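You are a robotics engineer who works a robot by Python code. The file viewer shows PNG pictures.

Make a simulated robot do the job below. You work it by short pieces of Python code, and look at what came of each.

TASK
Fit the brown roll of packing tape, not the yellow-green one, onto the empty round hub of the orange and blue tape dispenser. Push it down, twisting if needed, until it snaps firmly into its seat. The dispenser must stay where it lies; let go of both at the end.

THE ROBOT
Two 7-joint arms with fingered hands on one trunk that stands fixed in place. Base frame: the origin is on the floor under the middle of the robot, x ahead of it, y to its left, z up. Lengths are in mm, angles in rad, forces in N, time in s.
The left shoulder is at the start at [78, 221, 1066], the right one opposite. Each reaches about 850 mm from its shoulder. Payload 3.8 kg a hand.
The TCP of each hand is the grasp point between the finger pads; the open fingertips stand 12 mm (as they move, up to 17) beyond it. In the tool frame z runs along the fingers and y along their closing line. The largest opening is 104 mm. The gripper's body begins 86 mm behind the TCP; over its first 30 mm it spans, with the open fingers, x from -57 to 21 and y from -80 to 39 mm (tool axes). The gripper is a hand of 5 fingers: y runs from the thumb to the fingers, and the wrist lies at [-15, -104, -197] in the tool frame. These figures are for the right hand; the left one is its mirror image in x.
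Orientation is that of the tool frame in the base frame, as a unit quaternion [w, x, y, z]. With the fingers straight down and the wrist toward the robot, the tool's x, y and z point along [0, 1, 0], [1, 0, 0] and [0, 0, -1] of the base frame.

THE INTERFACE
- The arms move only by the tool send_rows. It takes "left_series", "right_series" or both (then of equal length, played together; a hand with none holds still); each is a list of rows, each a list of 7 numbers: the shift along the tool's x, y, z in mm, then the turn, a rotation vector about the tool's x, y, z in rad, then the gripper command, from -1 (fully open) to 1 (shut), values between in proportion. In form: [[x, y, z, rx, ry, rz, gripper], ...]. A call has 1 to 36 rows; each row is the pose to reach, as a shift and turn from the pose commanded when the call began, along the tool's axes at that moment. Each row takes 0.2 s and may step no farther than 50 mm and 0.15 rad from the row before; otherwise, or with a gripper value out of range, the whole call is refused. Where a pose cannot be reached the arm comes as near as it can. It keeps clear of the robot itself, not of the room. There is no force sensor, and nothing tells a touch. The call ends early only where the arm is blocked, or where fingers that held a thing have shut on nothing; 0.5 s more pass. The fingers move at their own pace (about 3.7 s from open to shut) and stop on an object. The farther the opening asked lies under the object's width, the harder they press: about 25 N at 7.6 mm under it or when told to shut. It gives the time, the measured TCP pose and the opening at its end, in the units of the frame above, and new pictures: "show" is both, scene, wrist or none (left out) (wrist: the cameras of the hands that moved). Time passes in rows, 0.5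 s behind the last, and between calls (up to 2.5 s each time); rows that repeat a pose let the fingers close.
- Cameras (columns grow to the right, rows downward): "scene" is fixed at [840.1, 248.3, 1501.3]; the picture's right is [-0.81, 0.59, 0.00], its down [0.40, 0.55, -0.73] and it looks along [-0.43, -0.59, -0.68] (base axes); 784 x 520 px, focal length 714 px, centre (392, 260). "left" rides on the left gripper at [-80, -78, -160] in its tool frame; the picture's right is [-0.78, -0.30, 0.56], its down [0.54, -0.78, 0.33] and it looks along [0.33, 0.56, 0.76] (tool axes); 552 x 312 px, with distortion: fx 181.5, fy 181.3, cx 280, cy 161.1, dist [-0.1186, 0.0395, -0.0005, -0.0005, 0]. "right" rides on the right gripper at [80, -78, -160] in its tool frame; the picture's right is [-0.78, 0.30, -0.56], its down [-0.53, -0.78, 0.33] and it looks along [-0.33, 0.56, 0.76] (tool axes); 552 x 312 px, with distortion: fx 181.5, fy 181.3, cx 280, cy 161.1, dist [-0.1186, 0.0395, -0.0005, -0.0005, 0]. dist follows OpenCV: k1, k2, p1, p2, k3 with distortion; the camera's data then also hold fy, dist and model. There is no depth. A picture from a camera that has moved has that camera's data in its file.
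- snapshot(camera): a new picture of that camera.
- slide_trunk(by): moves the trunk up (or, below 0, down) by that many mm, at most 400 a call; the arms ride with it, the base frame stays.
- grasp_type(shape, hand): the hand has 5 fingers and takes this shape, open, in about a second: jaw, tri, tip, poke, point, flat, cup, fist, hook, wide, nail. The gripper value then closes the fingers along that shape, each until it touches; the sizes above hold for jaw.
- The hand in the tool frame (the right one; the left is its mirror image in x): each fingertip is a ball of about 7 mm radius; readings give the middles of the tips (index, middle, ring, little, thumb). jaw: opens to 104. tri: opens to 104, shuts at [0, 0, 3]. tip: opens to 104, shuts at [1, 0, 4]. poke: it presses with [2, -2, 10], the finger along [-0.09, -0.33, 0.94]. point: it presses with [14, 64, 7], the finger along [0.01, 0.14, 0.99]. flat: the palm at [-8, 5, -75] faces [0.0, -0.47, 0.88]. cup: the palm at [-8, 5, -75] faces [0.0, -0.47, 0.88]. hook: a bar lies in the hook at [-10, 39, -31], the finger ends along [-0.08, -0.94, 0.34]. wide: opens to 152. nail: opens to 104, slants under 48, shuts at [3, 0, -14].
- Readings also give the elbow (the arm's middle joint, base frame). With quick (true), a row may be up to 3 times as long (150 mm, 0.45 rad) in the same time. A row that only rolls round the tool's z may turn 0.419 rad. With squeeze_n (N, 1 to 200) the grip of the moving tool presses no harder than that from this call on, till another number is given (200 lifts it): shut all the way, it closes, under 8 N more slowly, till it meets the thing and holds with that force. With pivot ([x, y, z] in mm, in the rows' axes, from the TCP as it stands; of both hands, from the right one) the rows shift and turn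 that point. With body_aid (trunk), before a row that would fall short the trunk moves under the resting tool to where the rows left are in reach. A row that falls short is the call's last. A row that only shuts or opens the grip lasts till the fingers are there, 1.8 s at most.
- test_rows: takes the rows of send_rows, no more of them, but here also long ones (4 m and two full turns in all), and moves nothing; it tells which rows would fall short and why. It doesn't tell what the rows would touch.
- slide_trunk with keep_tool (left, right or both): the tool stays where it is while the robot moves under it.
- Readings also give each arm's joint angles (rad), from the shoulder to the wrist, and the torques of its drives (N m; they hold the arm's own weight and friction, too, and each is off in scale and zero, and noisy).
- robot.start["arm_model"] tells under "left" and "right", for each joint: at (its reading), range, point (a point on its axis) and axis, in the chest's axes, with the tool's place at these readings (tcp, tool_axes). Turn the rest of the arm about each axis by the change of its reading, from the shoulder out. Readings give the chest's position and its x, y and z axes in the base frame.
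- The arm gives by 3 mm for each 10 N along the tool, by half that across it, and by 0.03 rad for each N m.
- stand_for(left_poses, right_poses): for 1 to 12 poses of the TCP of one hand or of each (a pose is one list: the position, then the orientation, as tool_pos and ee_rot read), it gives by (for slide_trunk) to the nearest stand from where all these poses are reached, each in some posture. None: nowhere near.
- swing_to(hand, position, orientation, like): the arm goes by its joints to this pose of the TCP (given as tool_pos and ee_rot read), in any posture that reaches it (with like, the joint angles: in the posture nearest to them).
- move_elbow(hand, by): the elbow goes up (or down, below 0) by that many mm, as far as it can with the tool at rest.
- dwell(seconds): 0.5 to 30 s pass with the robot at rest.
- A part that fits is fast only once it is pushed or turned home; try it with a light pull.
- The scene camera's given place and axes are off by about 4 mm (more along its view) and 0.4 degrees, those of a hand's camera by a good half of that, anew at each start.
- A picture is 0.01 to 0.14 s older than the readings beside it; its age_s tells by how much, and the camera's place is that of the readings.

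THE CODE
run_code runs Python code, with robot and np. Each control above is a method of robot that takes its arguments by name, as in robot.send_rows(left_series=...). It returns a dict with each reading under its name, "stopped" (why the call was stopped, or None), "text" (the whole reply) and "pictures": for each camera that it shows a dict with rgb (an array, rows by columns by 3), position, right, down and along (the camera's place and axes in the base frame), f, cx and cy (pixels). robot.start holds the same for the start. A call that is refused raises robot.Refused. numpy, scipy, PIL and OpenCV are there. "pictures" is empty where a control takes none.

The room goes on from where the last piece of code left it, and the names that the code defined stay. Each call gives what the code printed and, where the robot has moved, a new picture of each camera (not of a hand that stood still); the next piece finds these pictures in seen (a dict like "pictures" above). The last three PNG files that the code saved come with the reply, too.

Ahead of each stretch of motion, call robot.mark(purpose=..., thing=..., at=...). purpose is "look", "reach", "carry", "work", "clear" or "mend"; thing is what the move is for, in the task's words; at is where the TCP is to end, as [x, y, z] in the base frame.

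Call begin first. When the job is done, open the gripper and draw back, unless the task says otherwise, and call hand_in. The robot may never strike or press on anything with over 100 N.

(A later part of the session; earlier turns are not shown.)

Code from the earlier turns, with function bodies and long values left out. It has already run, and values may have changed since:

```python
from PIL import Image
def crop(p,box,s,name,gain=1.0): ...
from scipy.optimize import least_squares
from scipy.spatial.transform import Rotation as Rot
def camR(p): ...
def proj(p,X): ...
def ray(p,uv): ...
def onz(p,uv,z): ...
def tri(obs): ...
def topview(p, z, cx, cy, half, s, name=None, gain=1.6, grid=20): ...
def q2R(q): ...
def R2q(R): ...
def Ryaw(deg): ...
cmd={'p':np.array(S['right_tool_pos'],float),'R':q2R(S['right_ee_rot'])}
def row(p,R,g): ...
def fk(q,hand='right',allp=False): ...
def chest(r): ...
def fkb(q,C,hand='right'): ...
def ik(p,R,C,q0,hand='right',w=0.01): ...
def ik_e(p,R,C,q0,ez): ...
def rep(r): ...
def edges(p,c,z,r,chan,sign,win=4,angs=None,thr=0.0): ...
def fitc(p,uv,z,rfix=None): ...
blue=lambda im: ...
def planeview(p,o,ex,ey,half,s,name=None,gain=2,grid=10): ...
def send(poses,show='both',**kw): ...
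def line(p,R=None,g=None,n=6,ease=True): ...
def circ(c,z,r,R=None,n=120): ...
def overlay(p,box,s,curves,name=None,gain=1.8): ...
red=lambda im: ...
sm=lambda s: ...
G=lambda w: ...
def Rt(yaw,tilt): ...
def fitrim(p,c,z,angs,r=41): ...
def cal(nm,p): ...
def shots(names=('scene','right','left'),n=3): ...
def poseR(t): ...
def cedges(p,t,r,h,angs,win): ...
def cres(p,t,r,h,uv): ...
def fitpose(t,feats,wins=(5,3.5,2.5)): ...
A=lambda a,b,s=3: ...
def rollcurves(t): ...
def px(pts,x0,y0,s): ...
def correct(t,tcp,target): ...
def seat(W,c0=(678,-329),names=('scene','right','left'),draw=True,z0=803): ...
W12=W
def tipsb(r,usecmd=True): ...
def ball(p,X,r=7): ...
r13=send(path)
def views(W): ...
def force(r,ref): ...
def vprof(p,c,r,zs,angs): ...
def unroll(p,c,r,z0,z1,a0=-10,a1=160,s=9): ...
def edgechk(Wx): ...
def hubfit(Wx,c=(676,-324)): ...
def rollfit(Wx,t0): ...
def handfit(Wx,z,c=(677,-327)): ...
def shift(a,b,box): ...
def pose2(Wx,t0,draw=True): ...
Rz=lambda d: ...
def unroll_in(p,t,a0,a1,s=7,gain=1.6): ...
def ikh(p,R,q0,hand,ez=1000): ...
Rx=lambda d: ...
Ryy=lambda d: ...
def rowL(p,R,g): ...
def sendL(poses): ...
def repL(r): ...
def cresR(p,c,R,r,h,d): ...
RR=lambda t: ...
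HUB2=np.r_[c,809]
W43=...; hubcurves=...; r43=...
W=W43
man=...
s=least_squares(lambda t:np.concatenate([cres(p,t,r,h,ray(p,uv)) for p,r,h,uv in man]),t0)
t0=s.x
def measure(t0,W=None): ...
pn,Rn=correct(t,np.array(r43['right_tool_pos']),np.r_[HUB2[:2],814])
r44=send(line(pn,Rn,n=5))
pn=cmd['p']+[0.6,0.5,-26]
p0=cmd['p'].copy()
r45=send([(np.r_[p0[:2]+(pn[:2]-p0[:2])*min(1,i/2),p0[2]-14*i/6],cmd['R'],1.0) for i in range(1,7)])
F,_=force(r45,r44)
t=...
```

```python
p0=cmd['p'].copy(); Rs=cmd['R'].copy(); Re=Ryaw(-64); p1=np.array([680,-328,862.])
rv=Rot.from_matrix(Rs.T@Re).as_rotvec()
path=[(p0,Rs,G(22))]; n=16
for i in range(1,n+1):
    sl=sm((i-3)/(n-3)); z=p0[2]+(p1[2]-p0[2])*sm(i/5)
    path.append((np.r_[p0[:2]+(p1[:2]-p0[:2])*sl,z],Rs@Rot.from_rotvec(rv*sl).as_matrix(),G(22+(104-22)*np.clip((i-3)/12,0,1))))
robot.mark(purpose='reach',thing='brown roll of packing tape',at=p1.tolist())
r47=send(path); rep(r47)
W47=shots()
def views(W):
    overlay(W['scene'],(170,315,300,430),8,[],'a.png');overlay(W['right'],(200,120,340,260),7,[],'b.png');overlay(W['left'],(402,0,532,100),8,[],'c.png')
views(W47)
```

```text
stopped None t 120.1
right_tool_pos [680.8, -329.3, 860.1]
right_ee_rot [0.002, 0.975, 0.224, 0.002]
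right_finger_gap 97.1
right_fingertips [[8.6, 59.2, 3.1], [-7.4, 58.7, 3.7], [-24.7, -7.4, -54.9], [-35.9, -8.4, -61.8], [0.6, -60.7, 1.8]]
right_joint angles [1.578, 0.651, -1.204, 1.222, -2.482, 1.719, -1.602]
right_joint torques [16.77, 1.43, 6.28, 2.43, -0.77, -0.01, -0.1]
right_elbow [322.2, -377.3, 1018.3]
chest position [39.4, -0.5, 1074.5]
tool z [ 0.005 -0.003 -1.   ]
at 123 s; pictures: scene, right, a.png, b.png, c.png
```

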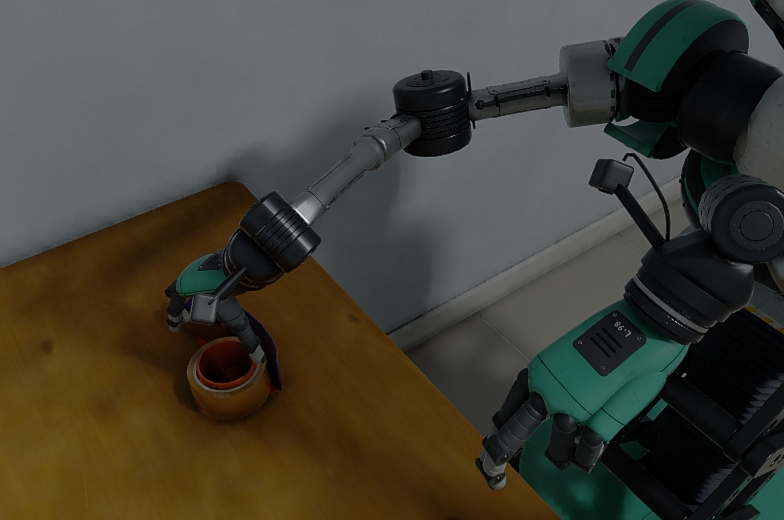

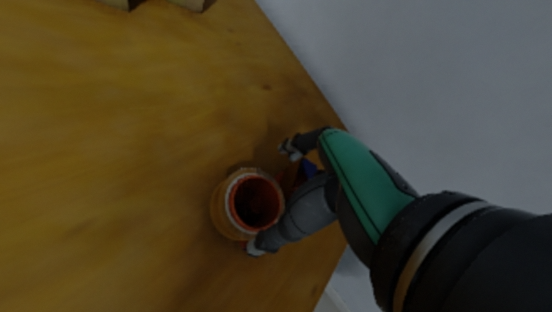

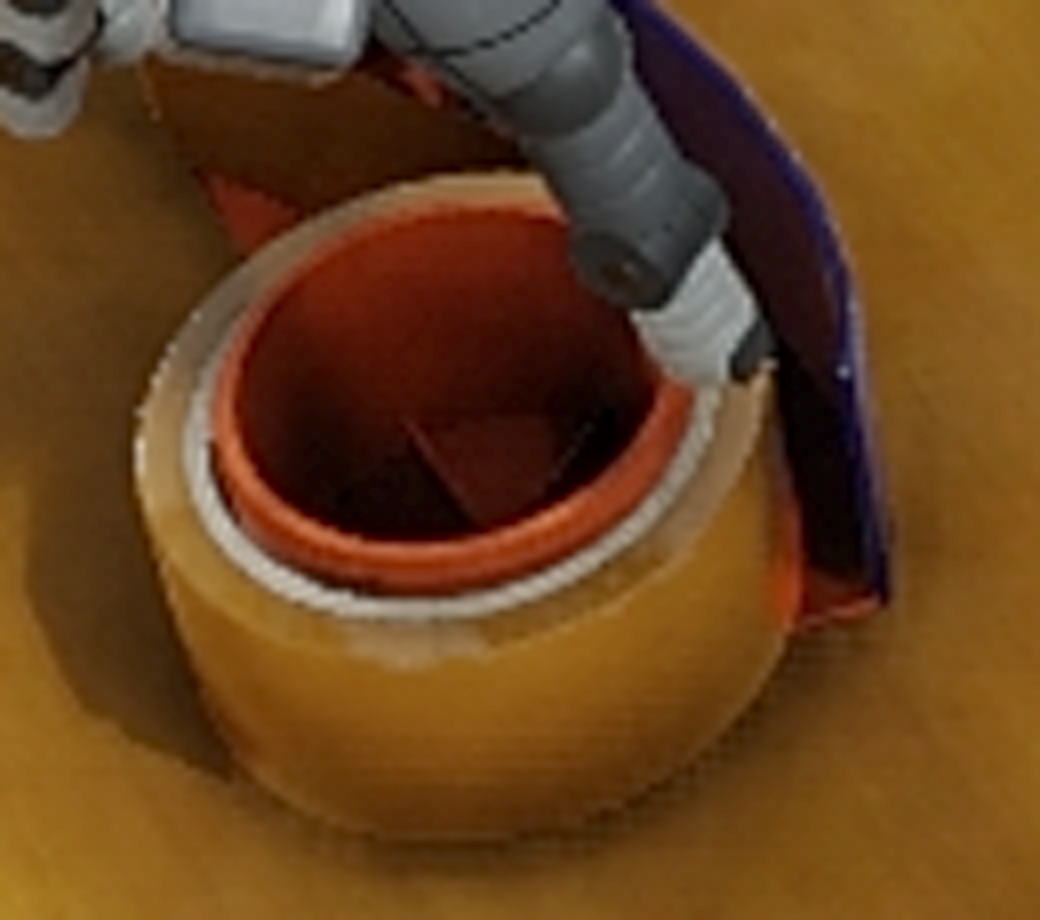

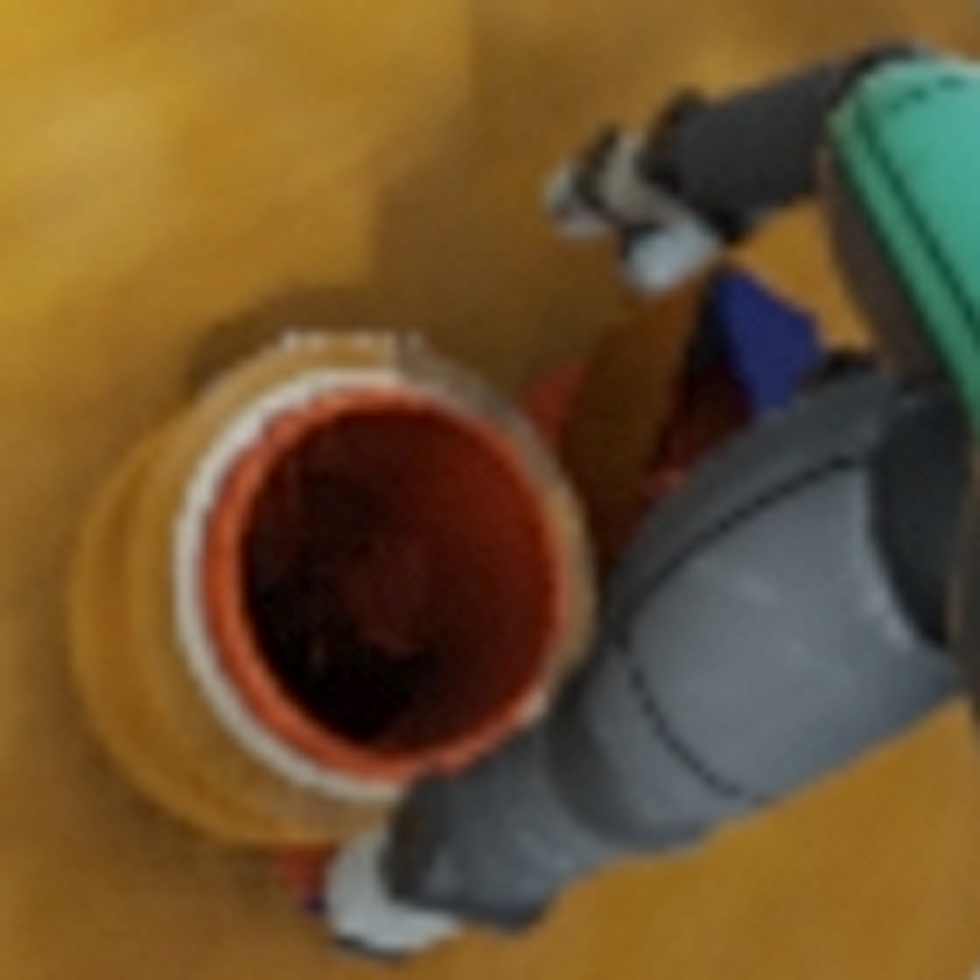

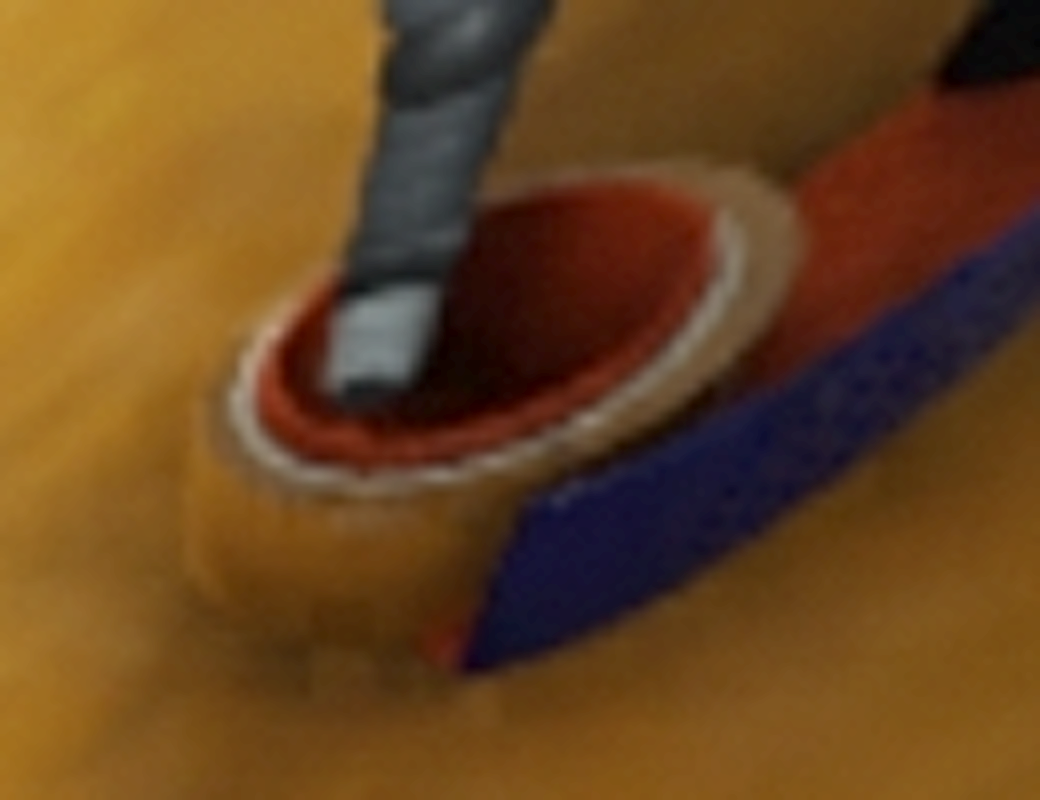

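```python
W48=shots()
Image.fromarray(np.hstack([overlay(x,(150,280,300,430),6,[],gain=2.4) for x in (W12['scene'],W48['scene'])])).save('a.png')
Image.fromarray(np.hstack([overlay(x,(200,120,350,270),6,[],gain=2.4) for x in (W12['right'],W48['right'])])).save('b.png')
_=overlay(W48['left'],(382,0,552,110),7,[],'c.png',gain=2.2)
c,e=hubfit(W48,(679,-327)); print('hub',c,round(e,2),'roll',*rollfit(W48,np.r_[c,800]),'| hand',*handfit(W48,802,(680,-331)))
```

```text
hub [ 677.743 -326.993] 0.11 roll [ 678.303 -328.223  800.   ] 0.16730072316235223 | hand [ 677.808 -333.983  807.713] [ 678.841 -332.853  803.812] 0.12 0.14
at 127 s; pictures: a.png, b.png, c.png
```

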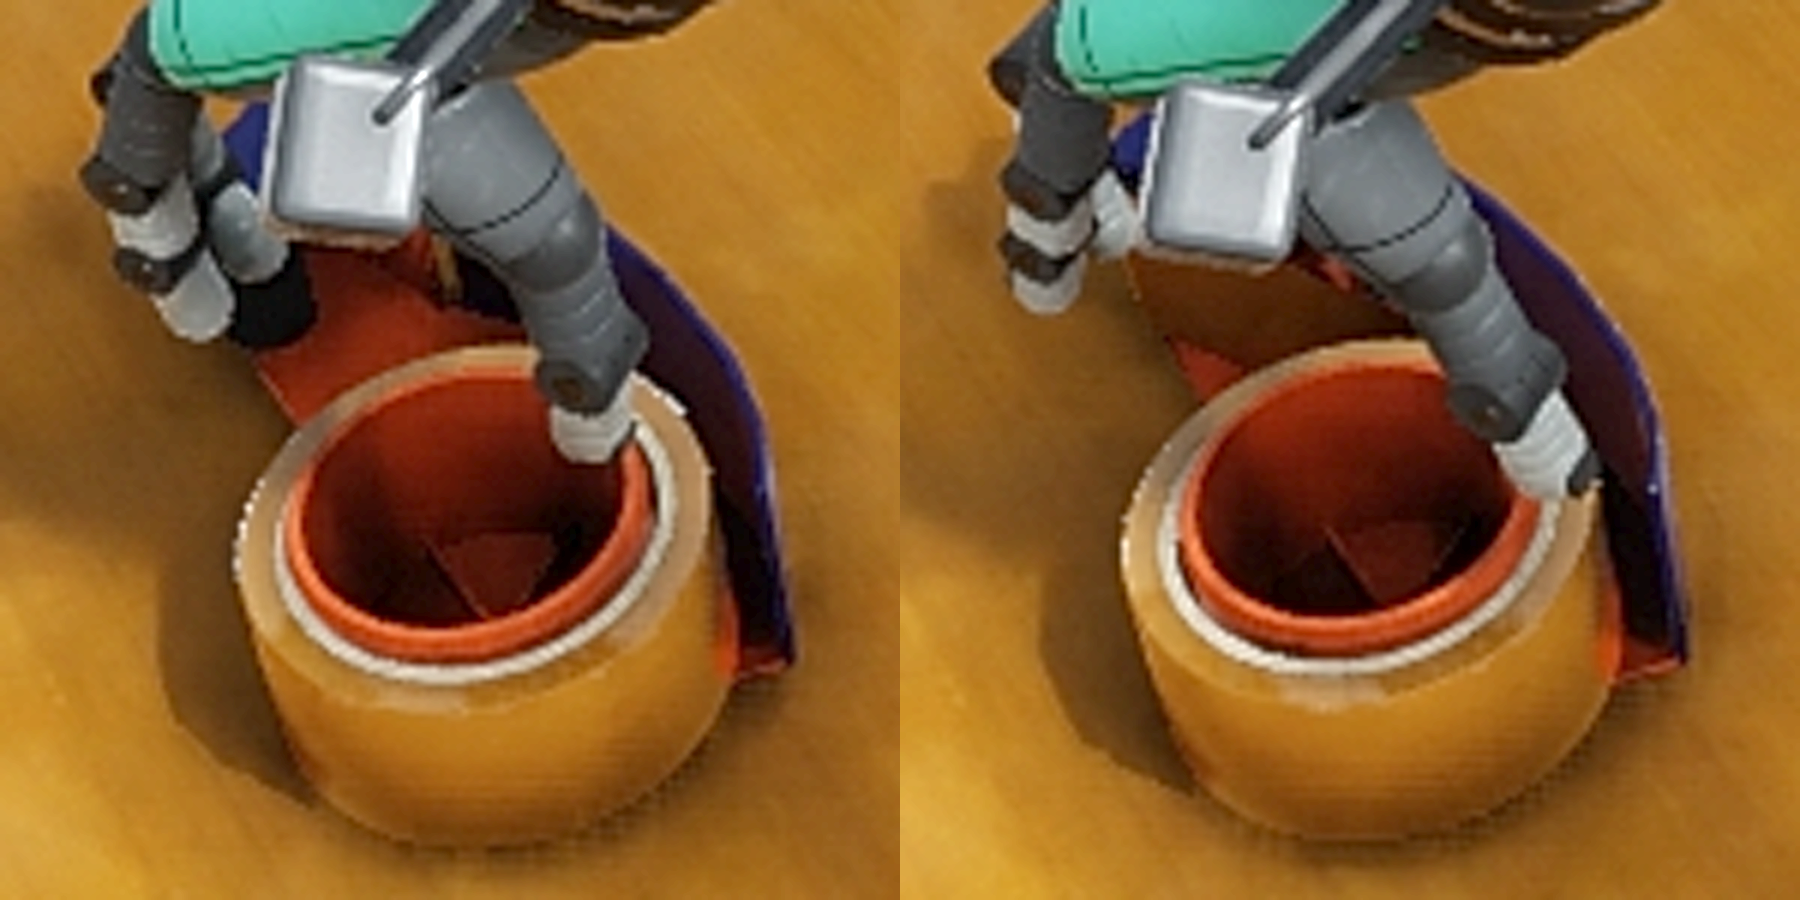

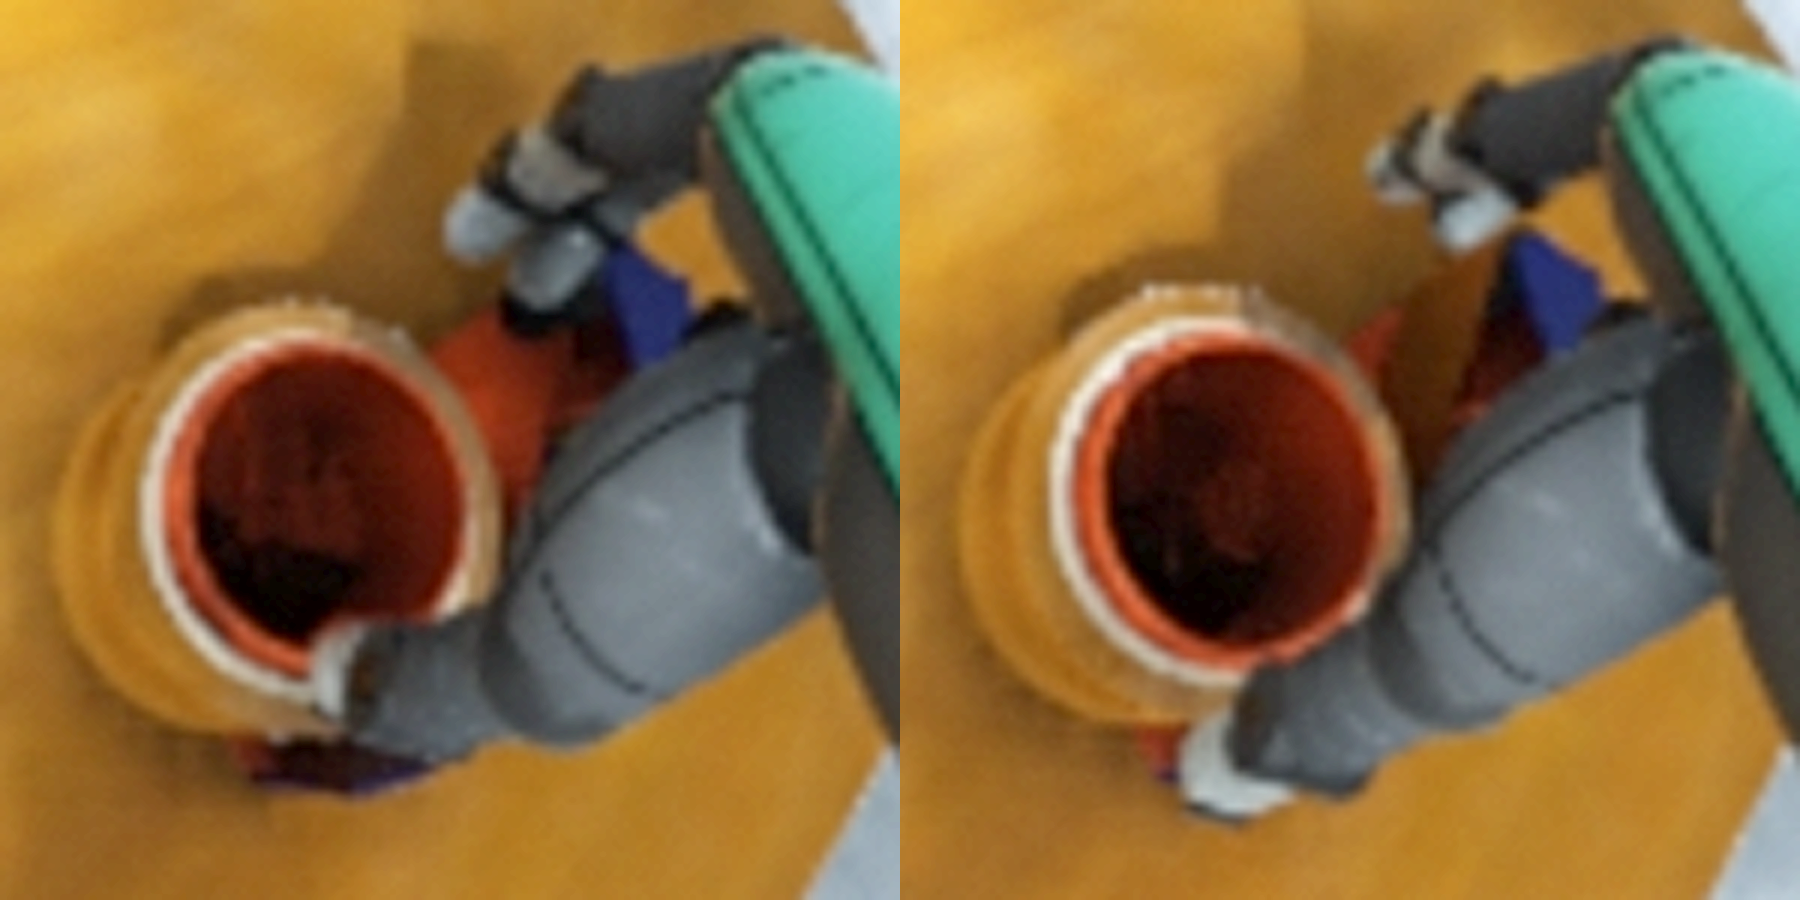

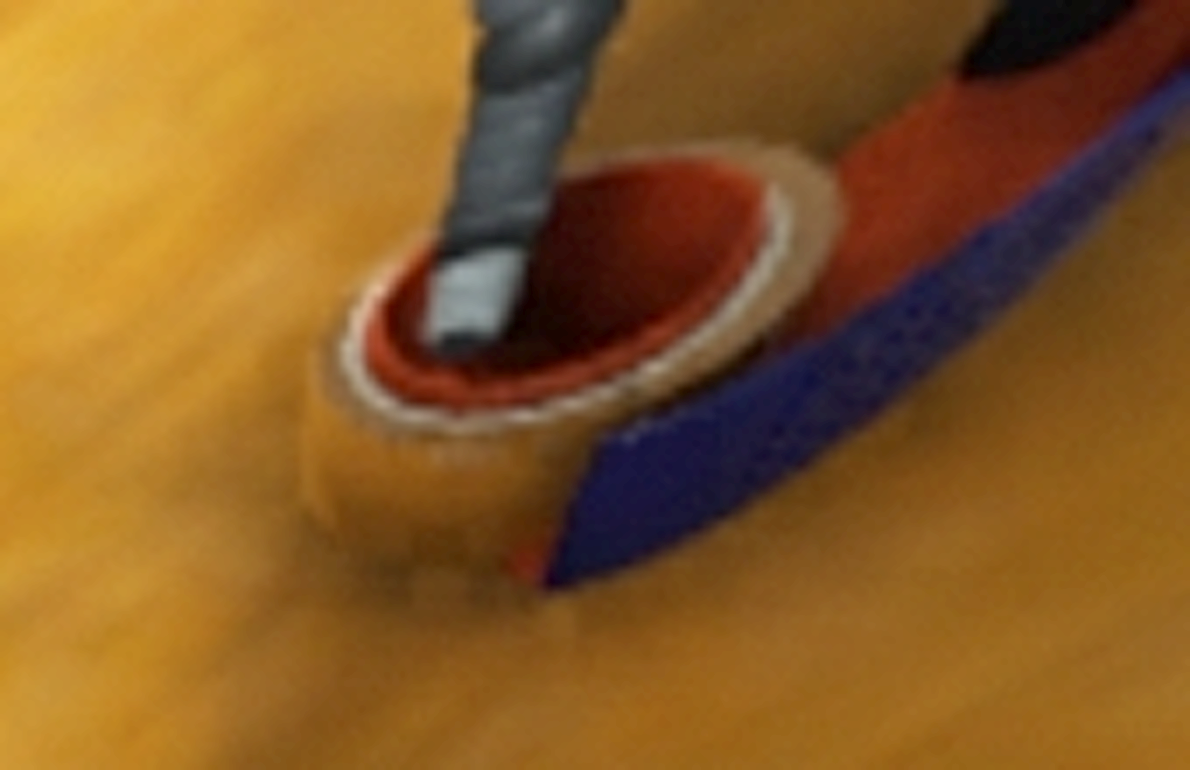

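```python
W49=shots(('scene',),n=2)
for Wx in (W47,W48,W49):
    c,e=hubfit(Wx,(678,-327)); print('hub',c,round(e,2),'roll',*rollfit(Wx,np.r_[c,800]),shift(W47['scene'],Wx['scene'],(272,372,290,398)))
if np.linalg.norm(c-hubfit(W48,(678,-327))[0])<1.5:
    pg=np.r_[c+[0.2,0.0],797.5]
    robot.mark(purpose='reach',thing='brown roll of packing tape',at=pg.tolist())
    p0=cmd['p'].copy(); n=9
    path=[(np.r_[p0[:2]+(pg[:2]-p0[:2])*sm(i/5),p0[2]+(pg[2]-p0[2])*sm(i/n)],Re,-1.0) for i in range(1,n+1)]+[(pg,Re,G(86))]
    r50=send(path); rep(r50); print('force',*force(r50,r13))
    W50=shots(n=2); views(W50)
    c,e=hubfit(W50,c); print('hub',c,round(e,2),'roll',*rollfit(W50,np.r_[c,800]),'| hand',*handfit(W50,802,(679,-331)))
```

```text
hub [ 677.76  -327.004] 0.13 roll [ 678.293 -328.22   800.   ] 0.1746374425793462 (array([0., 0.]), 1.0)
hub [ 677.744 -326.993] 0.11 roll [ 678.303 -328.224  800.   ] 0.16730057635300355 (array([0., 0.]), 1.0)
hub [ 677.756 -326.997] 0.11 roll [ 678.299 -328.23   800.   ] 0.1645258183212519 (array([0., 0.]), 1.0)
stopped None t 133.0
right_tool_pos [676.8, -325.9, 797.2]
right_ee_rot [0.003, 0.975, 0.224, 0.003]
right_finger_gap 94.2
right_fingertips [[9.6, 57.1, 3.6], [-8.4, 54.9, 3.8], [-24.7, -6.5, -60.1], [-35.8, -8.0, -65.8], [-0.1, -52.7, 3.0]]
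right_joint angles [1.484, 0.653, -1.244, 1.216, -2.508, 1.625, -1.531]
right_joint torques [15.27, 1.93, 6.13, 1.7, -0.54, -0.02, -0.19]
right_elbow [315.8, -375.3, 994.3]
chest position [39.0, -0.1, 1074.6]
tool z [ 0.007 -0.005 -1.   ]
force [-0.068 -0.659 -1.76 ] [ 0.062 -0.027 -0.059 -0.085  0.099 -0.001 -0.048]
hub [ 677.326 -326.3  ] 0.13 roll [ 676.892 -328.595  800.   ] 0.15228989438031704 | hand [ 677.907 -327.098  813.084] [ 677.907 -329.474  803.2  ] 0.27 0.12
at 133 s; pictures: scene, right, a.png, b.png, c.png
```

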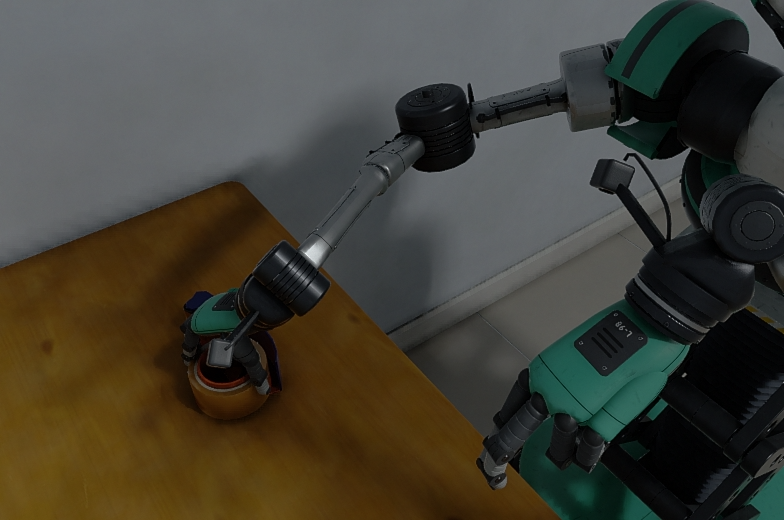

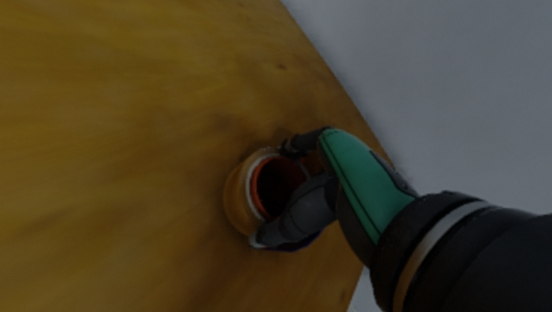

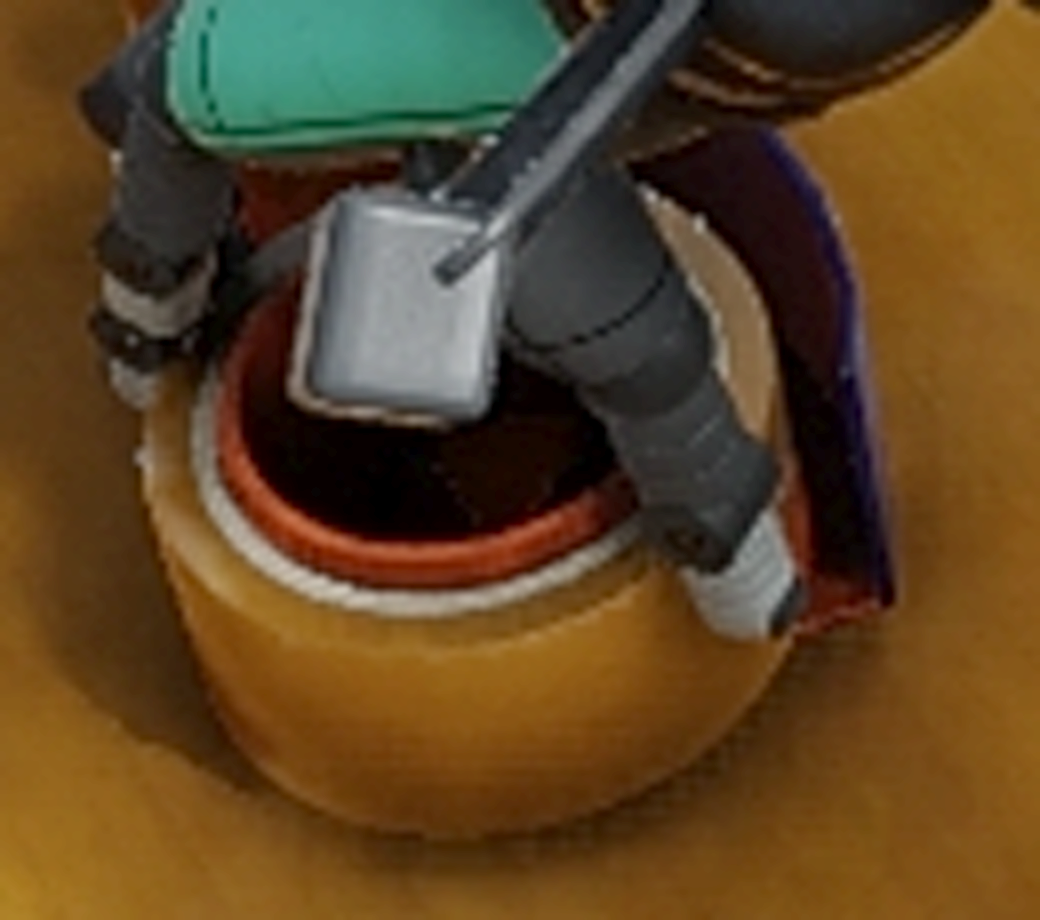

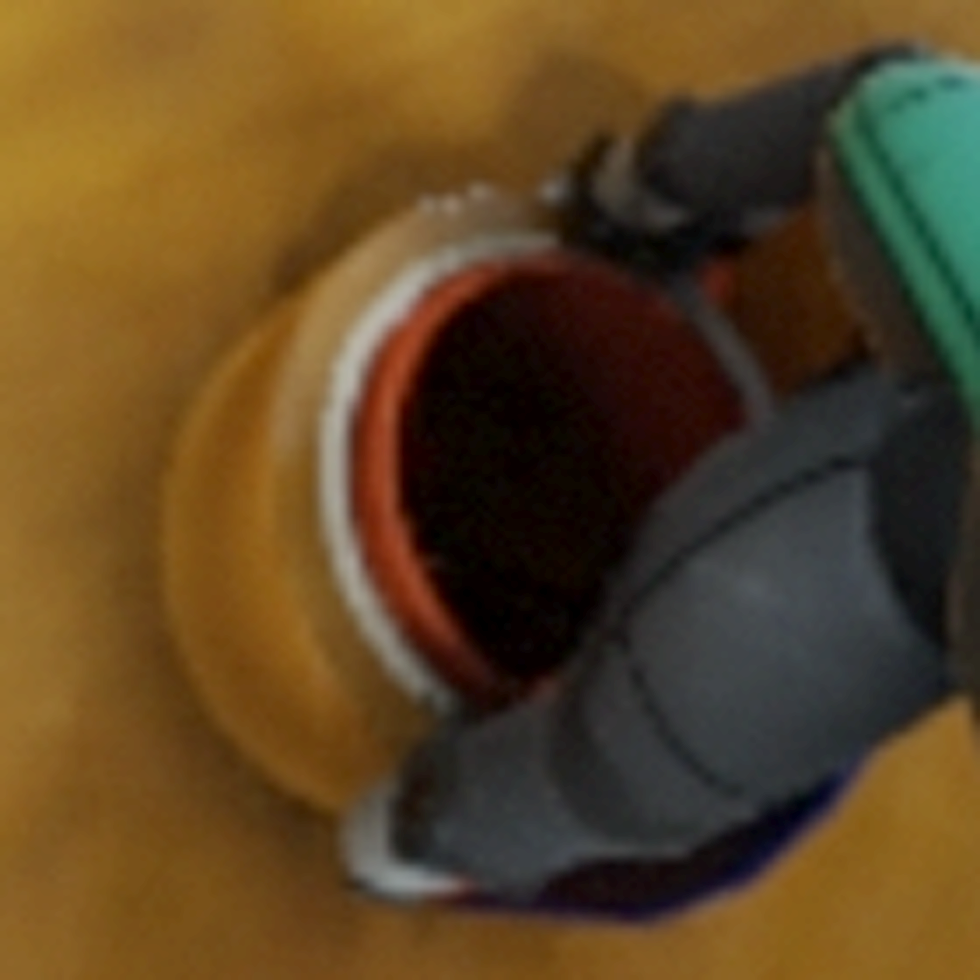

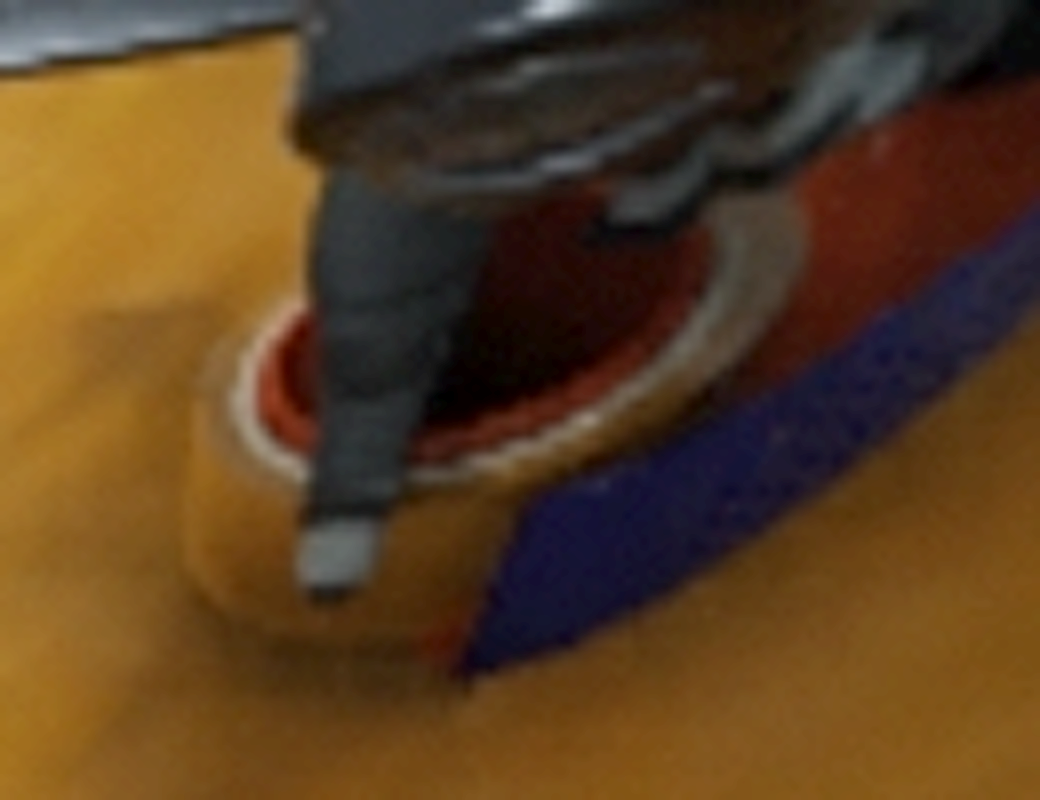

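```python
robot.mark(purpose='work',thing='brown roll, pushed down into its seat',at=[pg[0],pg[1],780])
r51=send(line([pg[0],pg[1]+0.3,780],Rt(-64,-1.2),n=7)); rep(r51); print('force',*force(r51,r13))
W51=shots(n=2); views(W51)
c,e=hubfit(W51,c); print('hub',c,round(e,2),'roll',*rollfit(W51,np.r_[c,800]),'| hand',*handfit(W51,802,(679,-331)))
```

```text
stopped None t 134.8
right_tool_pos [677.9, -325.4, 795.1]
right_ee_rot [0.001, 0.975, 0.222, 0.005]
right_finger_gap 94.2
right_fingertips [[8.7, 56.4, 3.5], [-9.4, 55.0, 3.5], [-24.5, -4.9, -65.2], [-37.3, -4.5, -70.8], [-1.1, -52.3, 2.4]]
right_joint angles [1.482, 0.639, -1.244, 1.183, -2.51, 1.606, -1.532]
right_joint torques [1.38, 2.13, -0.74, -1.24, 1.8, -0.18, -0.36]
right_elbow [318.4, -374.6, 995.4]
chest position [35.1, 2.3, 1074.9]
tool z [ 0.01  0.   -1.  ]
force [  2.186  -2.436 -26.028] [ 0.235  0.099 -0.386  0.002  0.37  -0.181 -0.062]
hub [ 677.819 -326.729] 0.14 roll [ 677.311 -328.897  800.   ] 0.21195665637054972 | hand [ 678.957 -330.926  807.673] [ 678.887 -331.909  800.541] 0.11 0.12
at 135 s; pictures: scene, left, a.png, b.png, c.png
```

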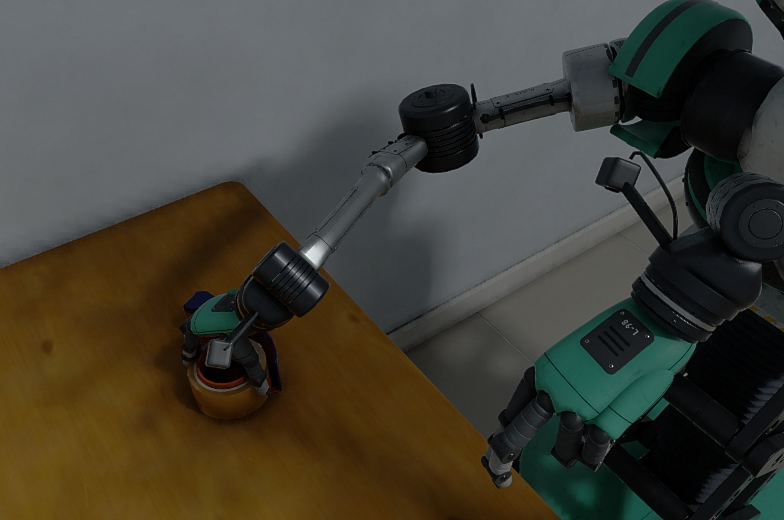

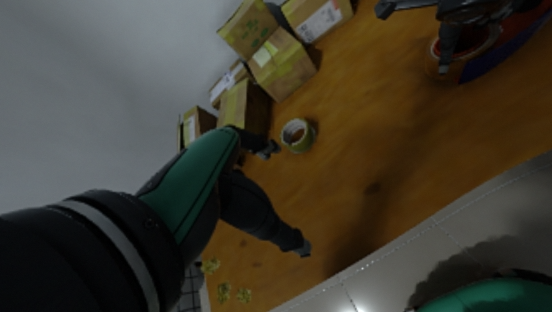

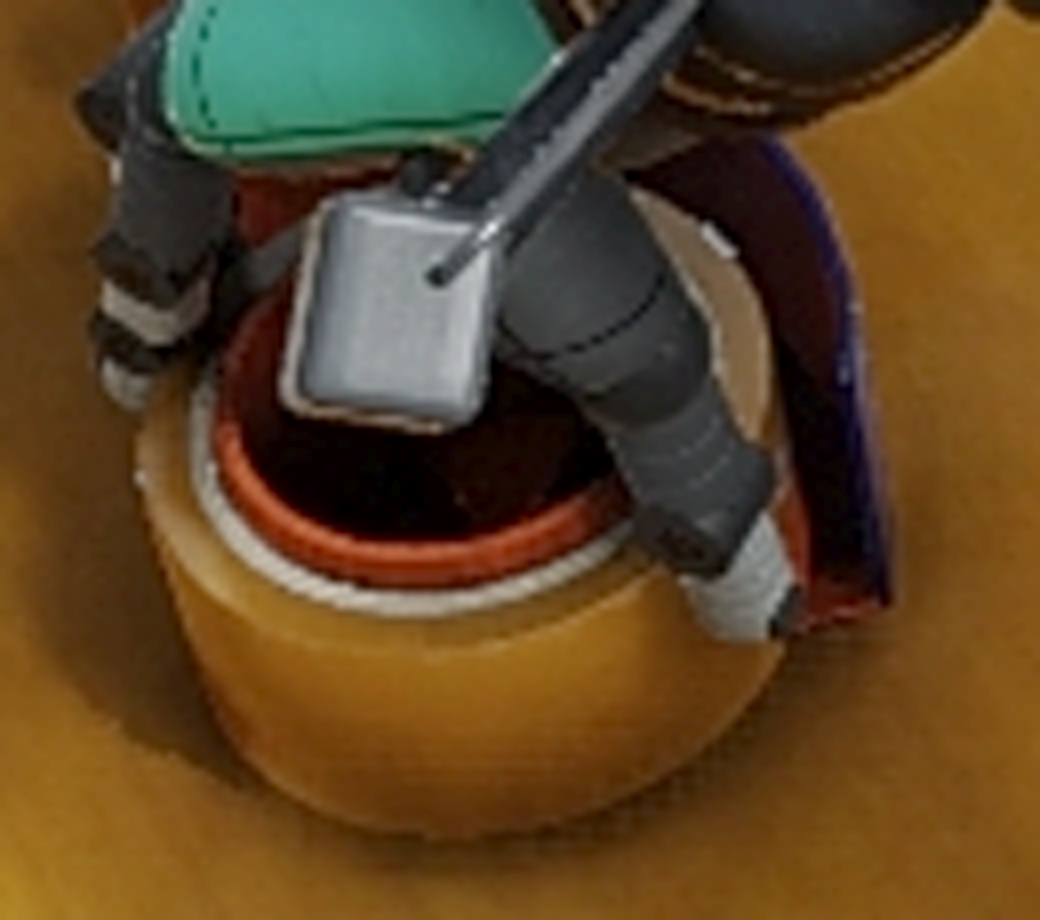

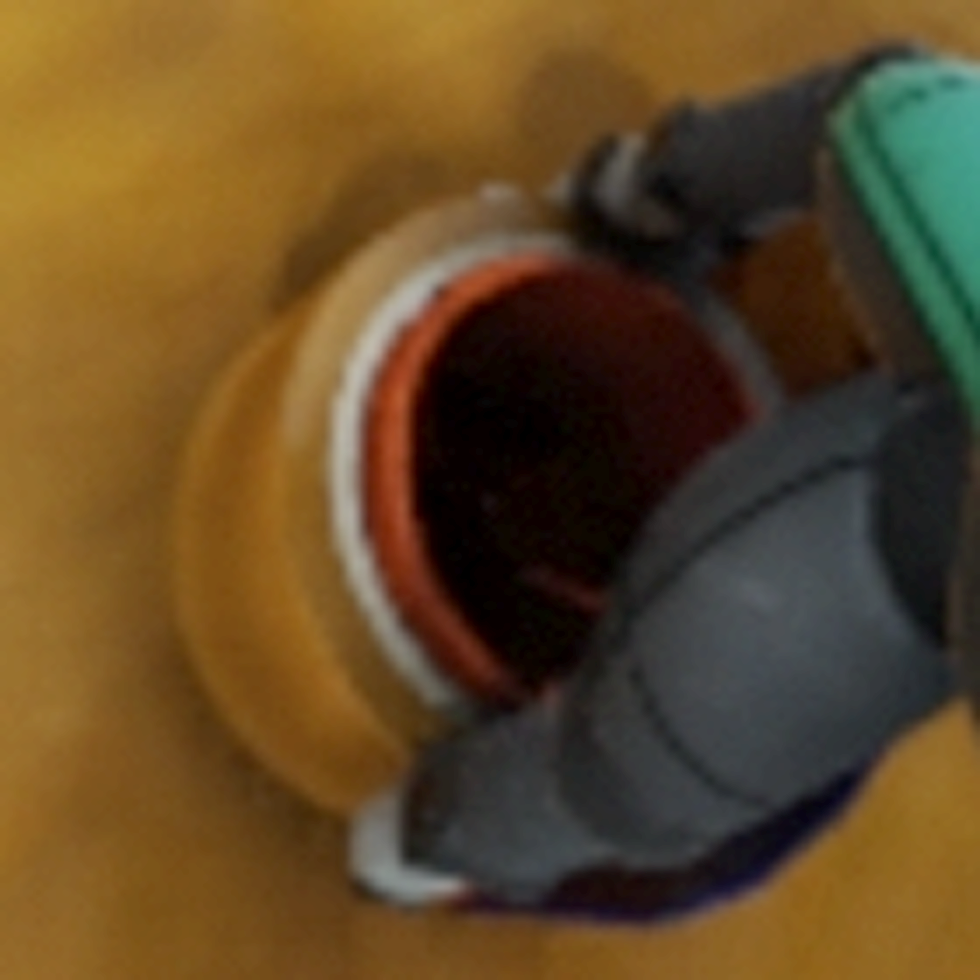

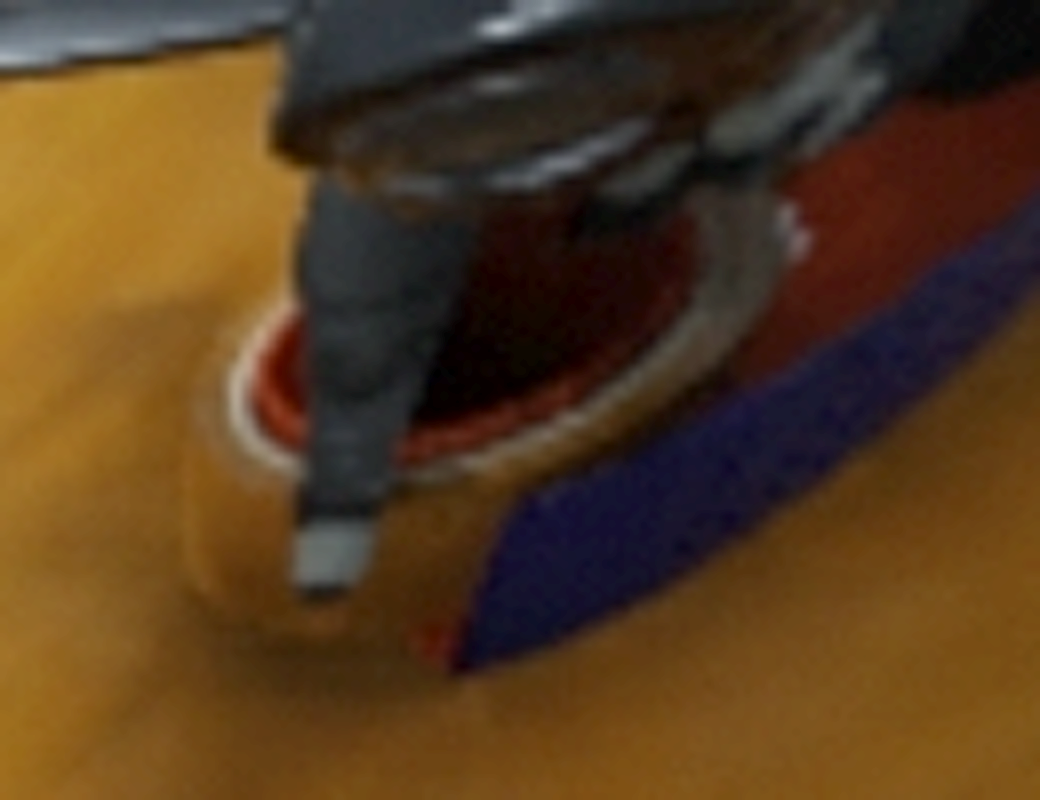

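```python
robot.mark(purpose='work',thing='brown roll, light pull to check the fit',at=[pg[0],pg[1],802])
r52=send(line([pg[0],pg[1]+0.3,802],Re,n=8)); rep(r52); print('force',*force(r52,r13))
W52=shots(n=2)
c2,e=hubfit(W52,c); print('hub',c2,round(e,2),'roll',*rollfit(W52,np.r_[c2,802]),'| hand',*handfit(W52,805,(679,-331)))
print(shift(W51['scene'],W52['scene'],(272,372,290,398)))
Image.fromarray(np.hstack([overlay(x,(170,285,300,430),6,[]) for x in (W51['scene'],W52['scene'])])).save('a.png')
Image.fromarray(np.hstack([overlay(x,(210,120,340,260),6,[]) for x in (W51['right'],W52['right'])])).save('b.png')
```

```text
stopped None t 136.7
right_tool_pos [678.0, -327.8, 799.8]
right_ee_rot [0.0, 0.975, 0.224, 0.0]
right_finger_gap 94.6
right_fingertips [[9.3, 57.0, 2.8], [-8.3, 55.8, 4.4], [-24.5, -4.9, -65.2], [-37.3, -4.5, -70.8], [-1.1, -52.3, 2.4]]
right_joint angles [1.494, 0.651, -1.244, 1.208, -2.499, 1.628, -1.538]
right_joint torques [17.55, 1.53, 7.47, 2.51, -0.86, -0.06, -0.19]
right_elbow [315.4, -376.6, 995.6]
chest position [40.2, 0.6, 1075.6]
tool z [ 0.  0. -1.]
force [-0.596  0.285  2.455] [-0.044 -0.006  0.111 -0.031  0.013 -0.    -0.072]
hub [ 677.39  -331.048] 0.17 roll [ 677.407 -331.777  802.   ] 0.19617812722004047 | hand [ 678.639 -331.819  813.903] [ 678.766 -334.012  803.929] 0.31 0.2
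(array([-1.4, -1. ]), 0.97)
at 137 s; pictures: scene, right, left, a.png, b.png
```

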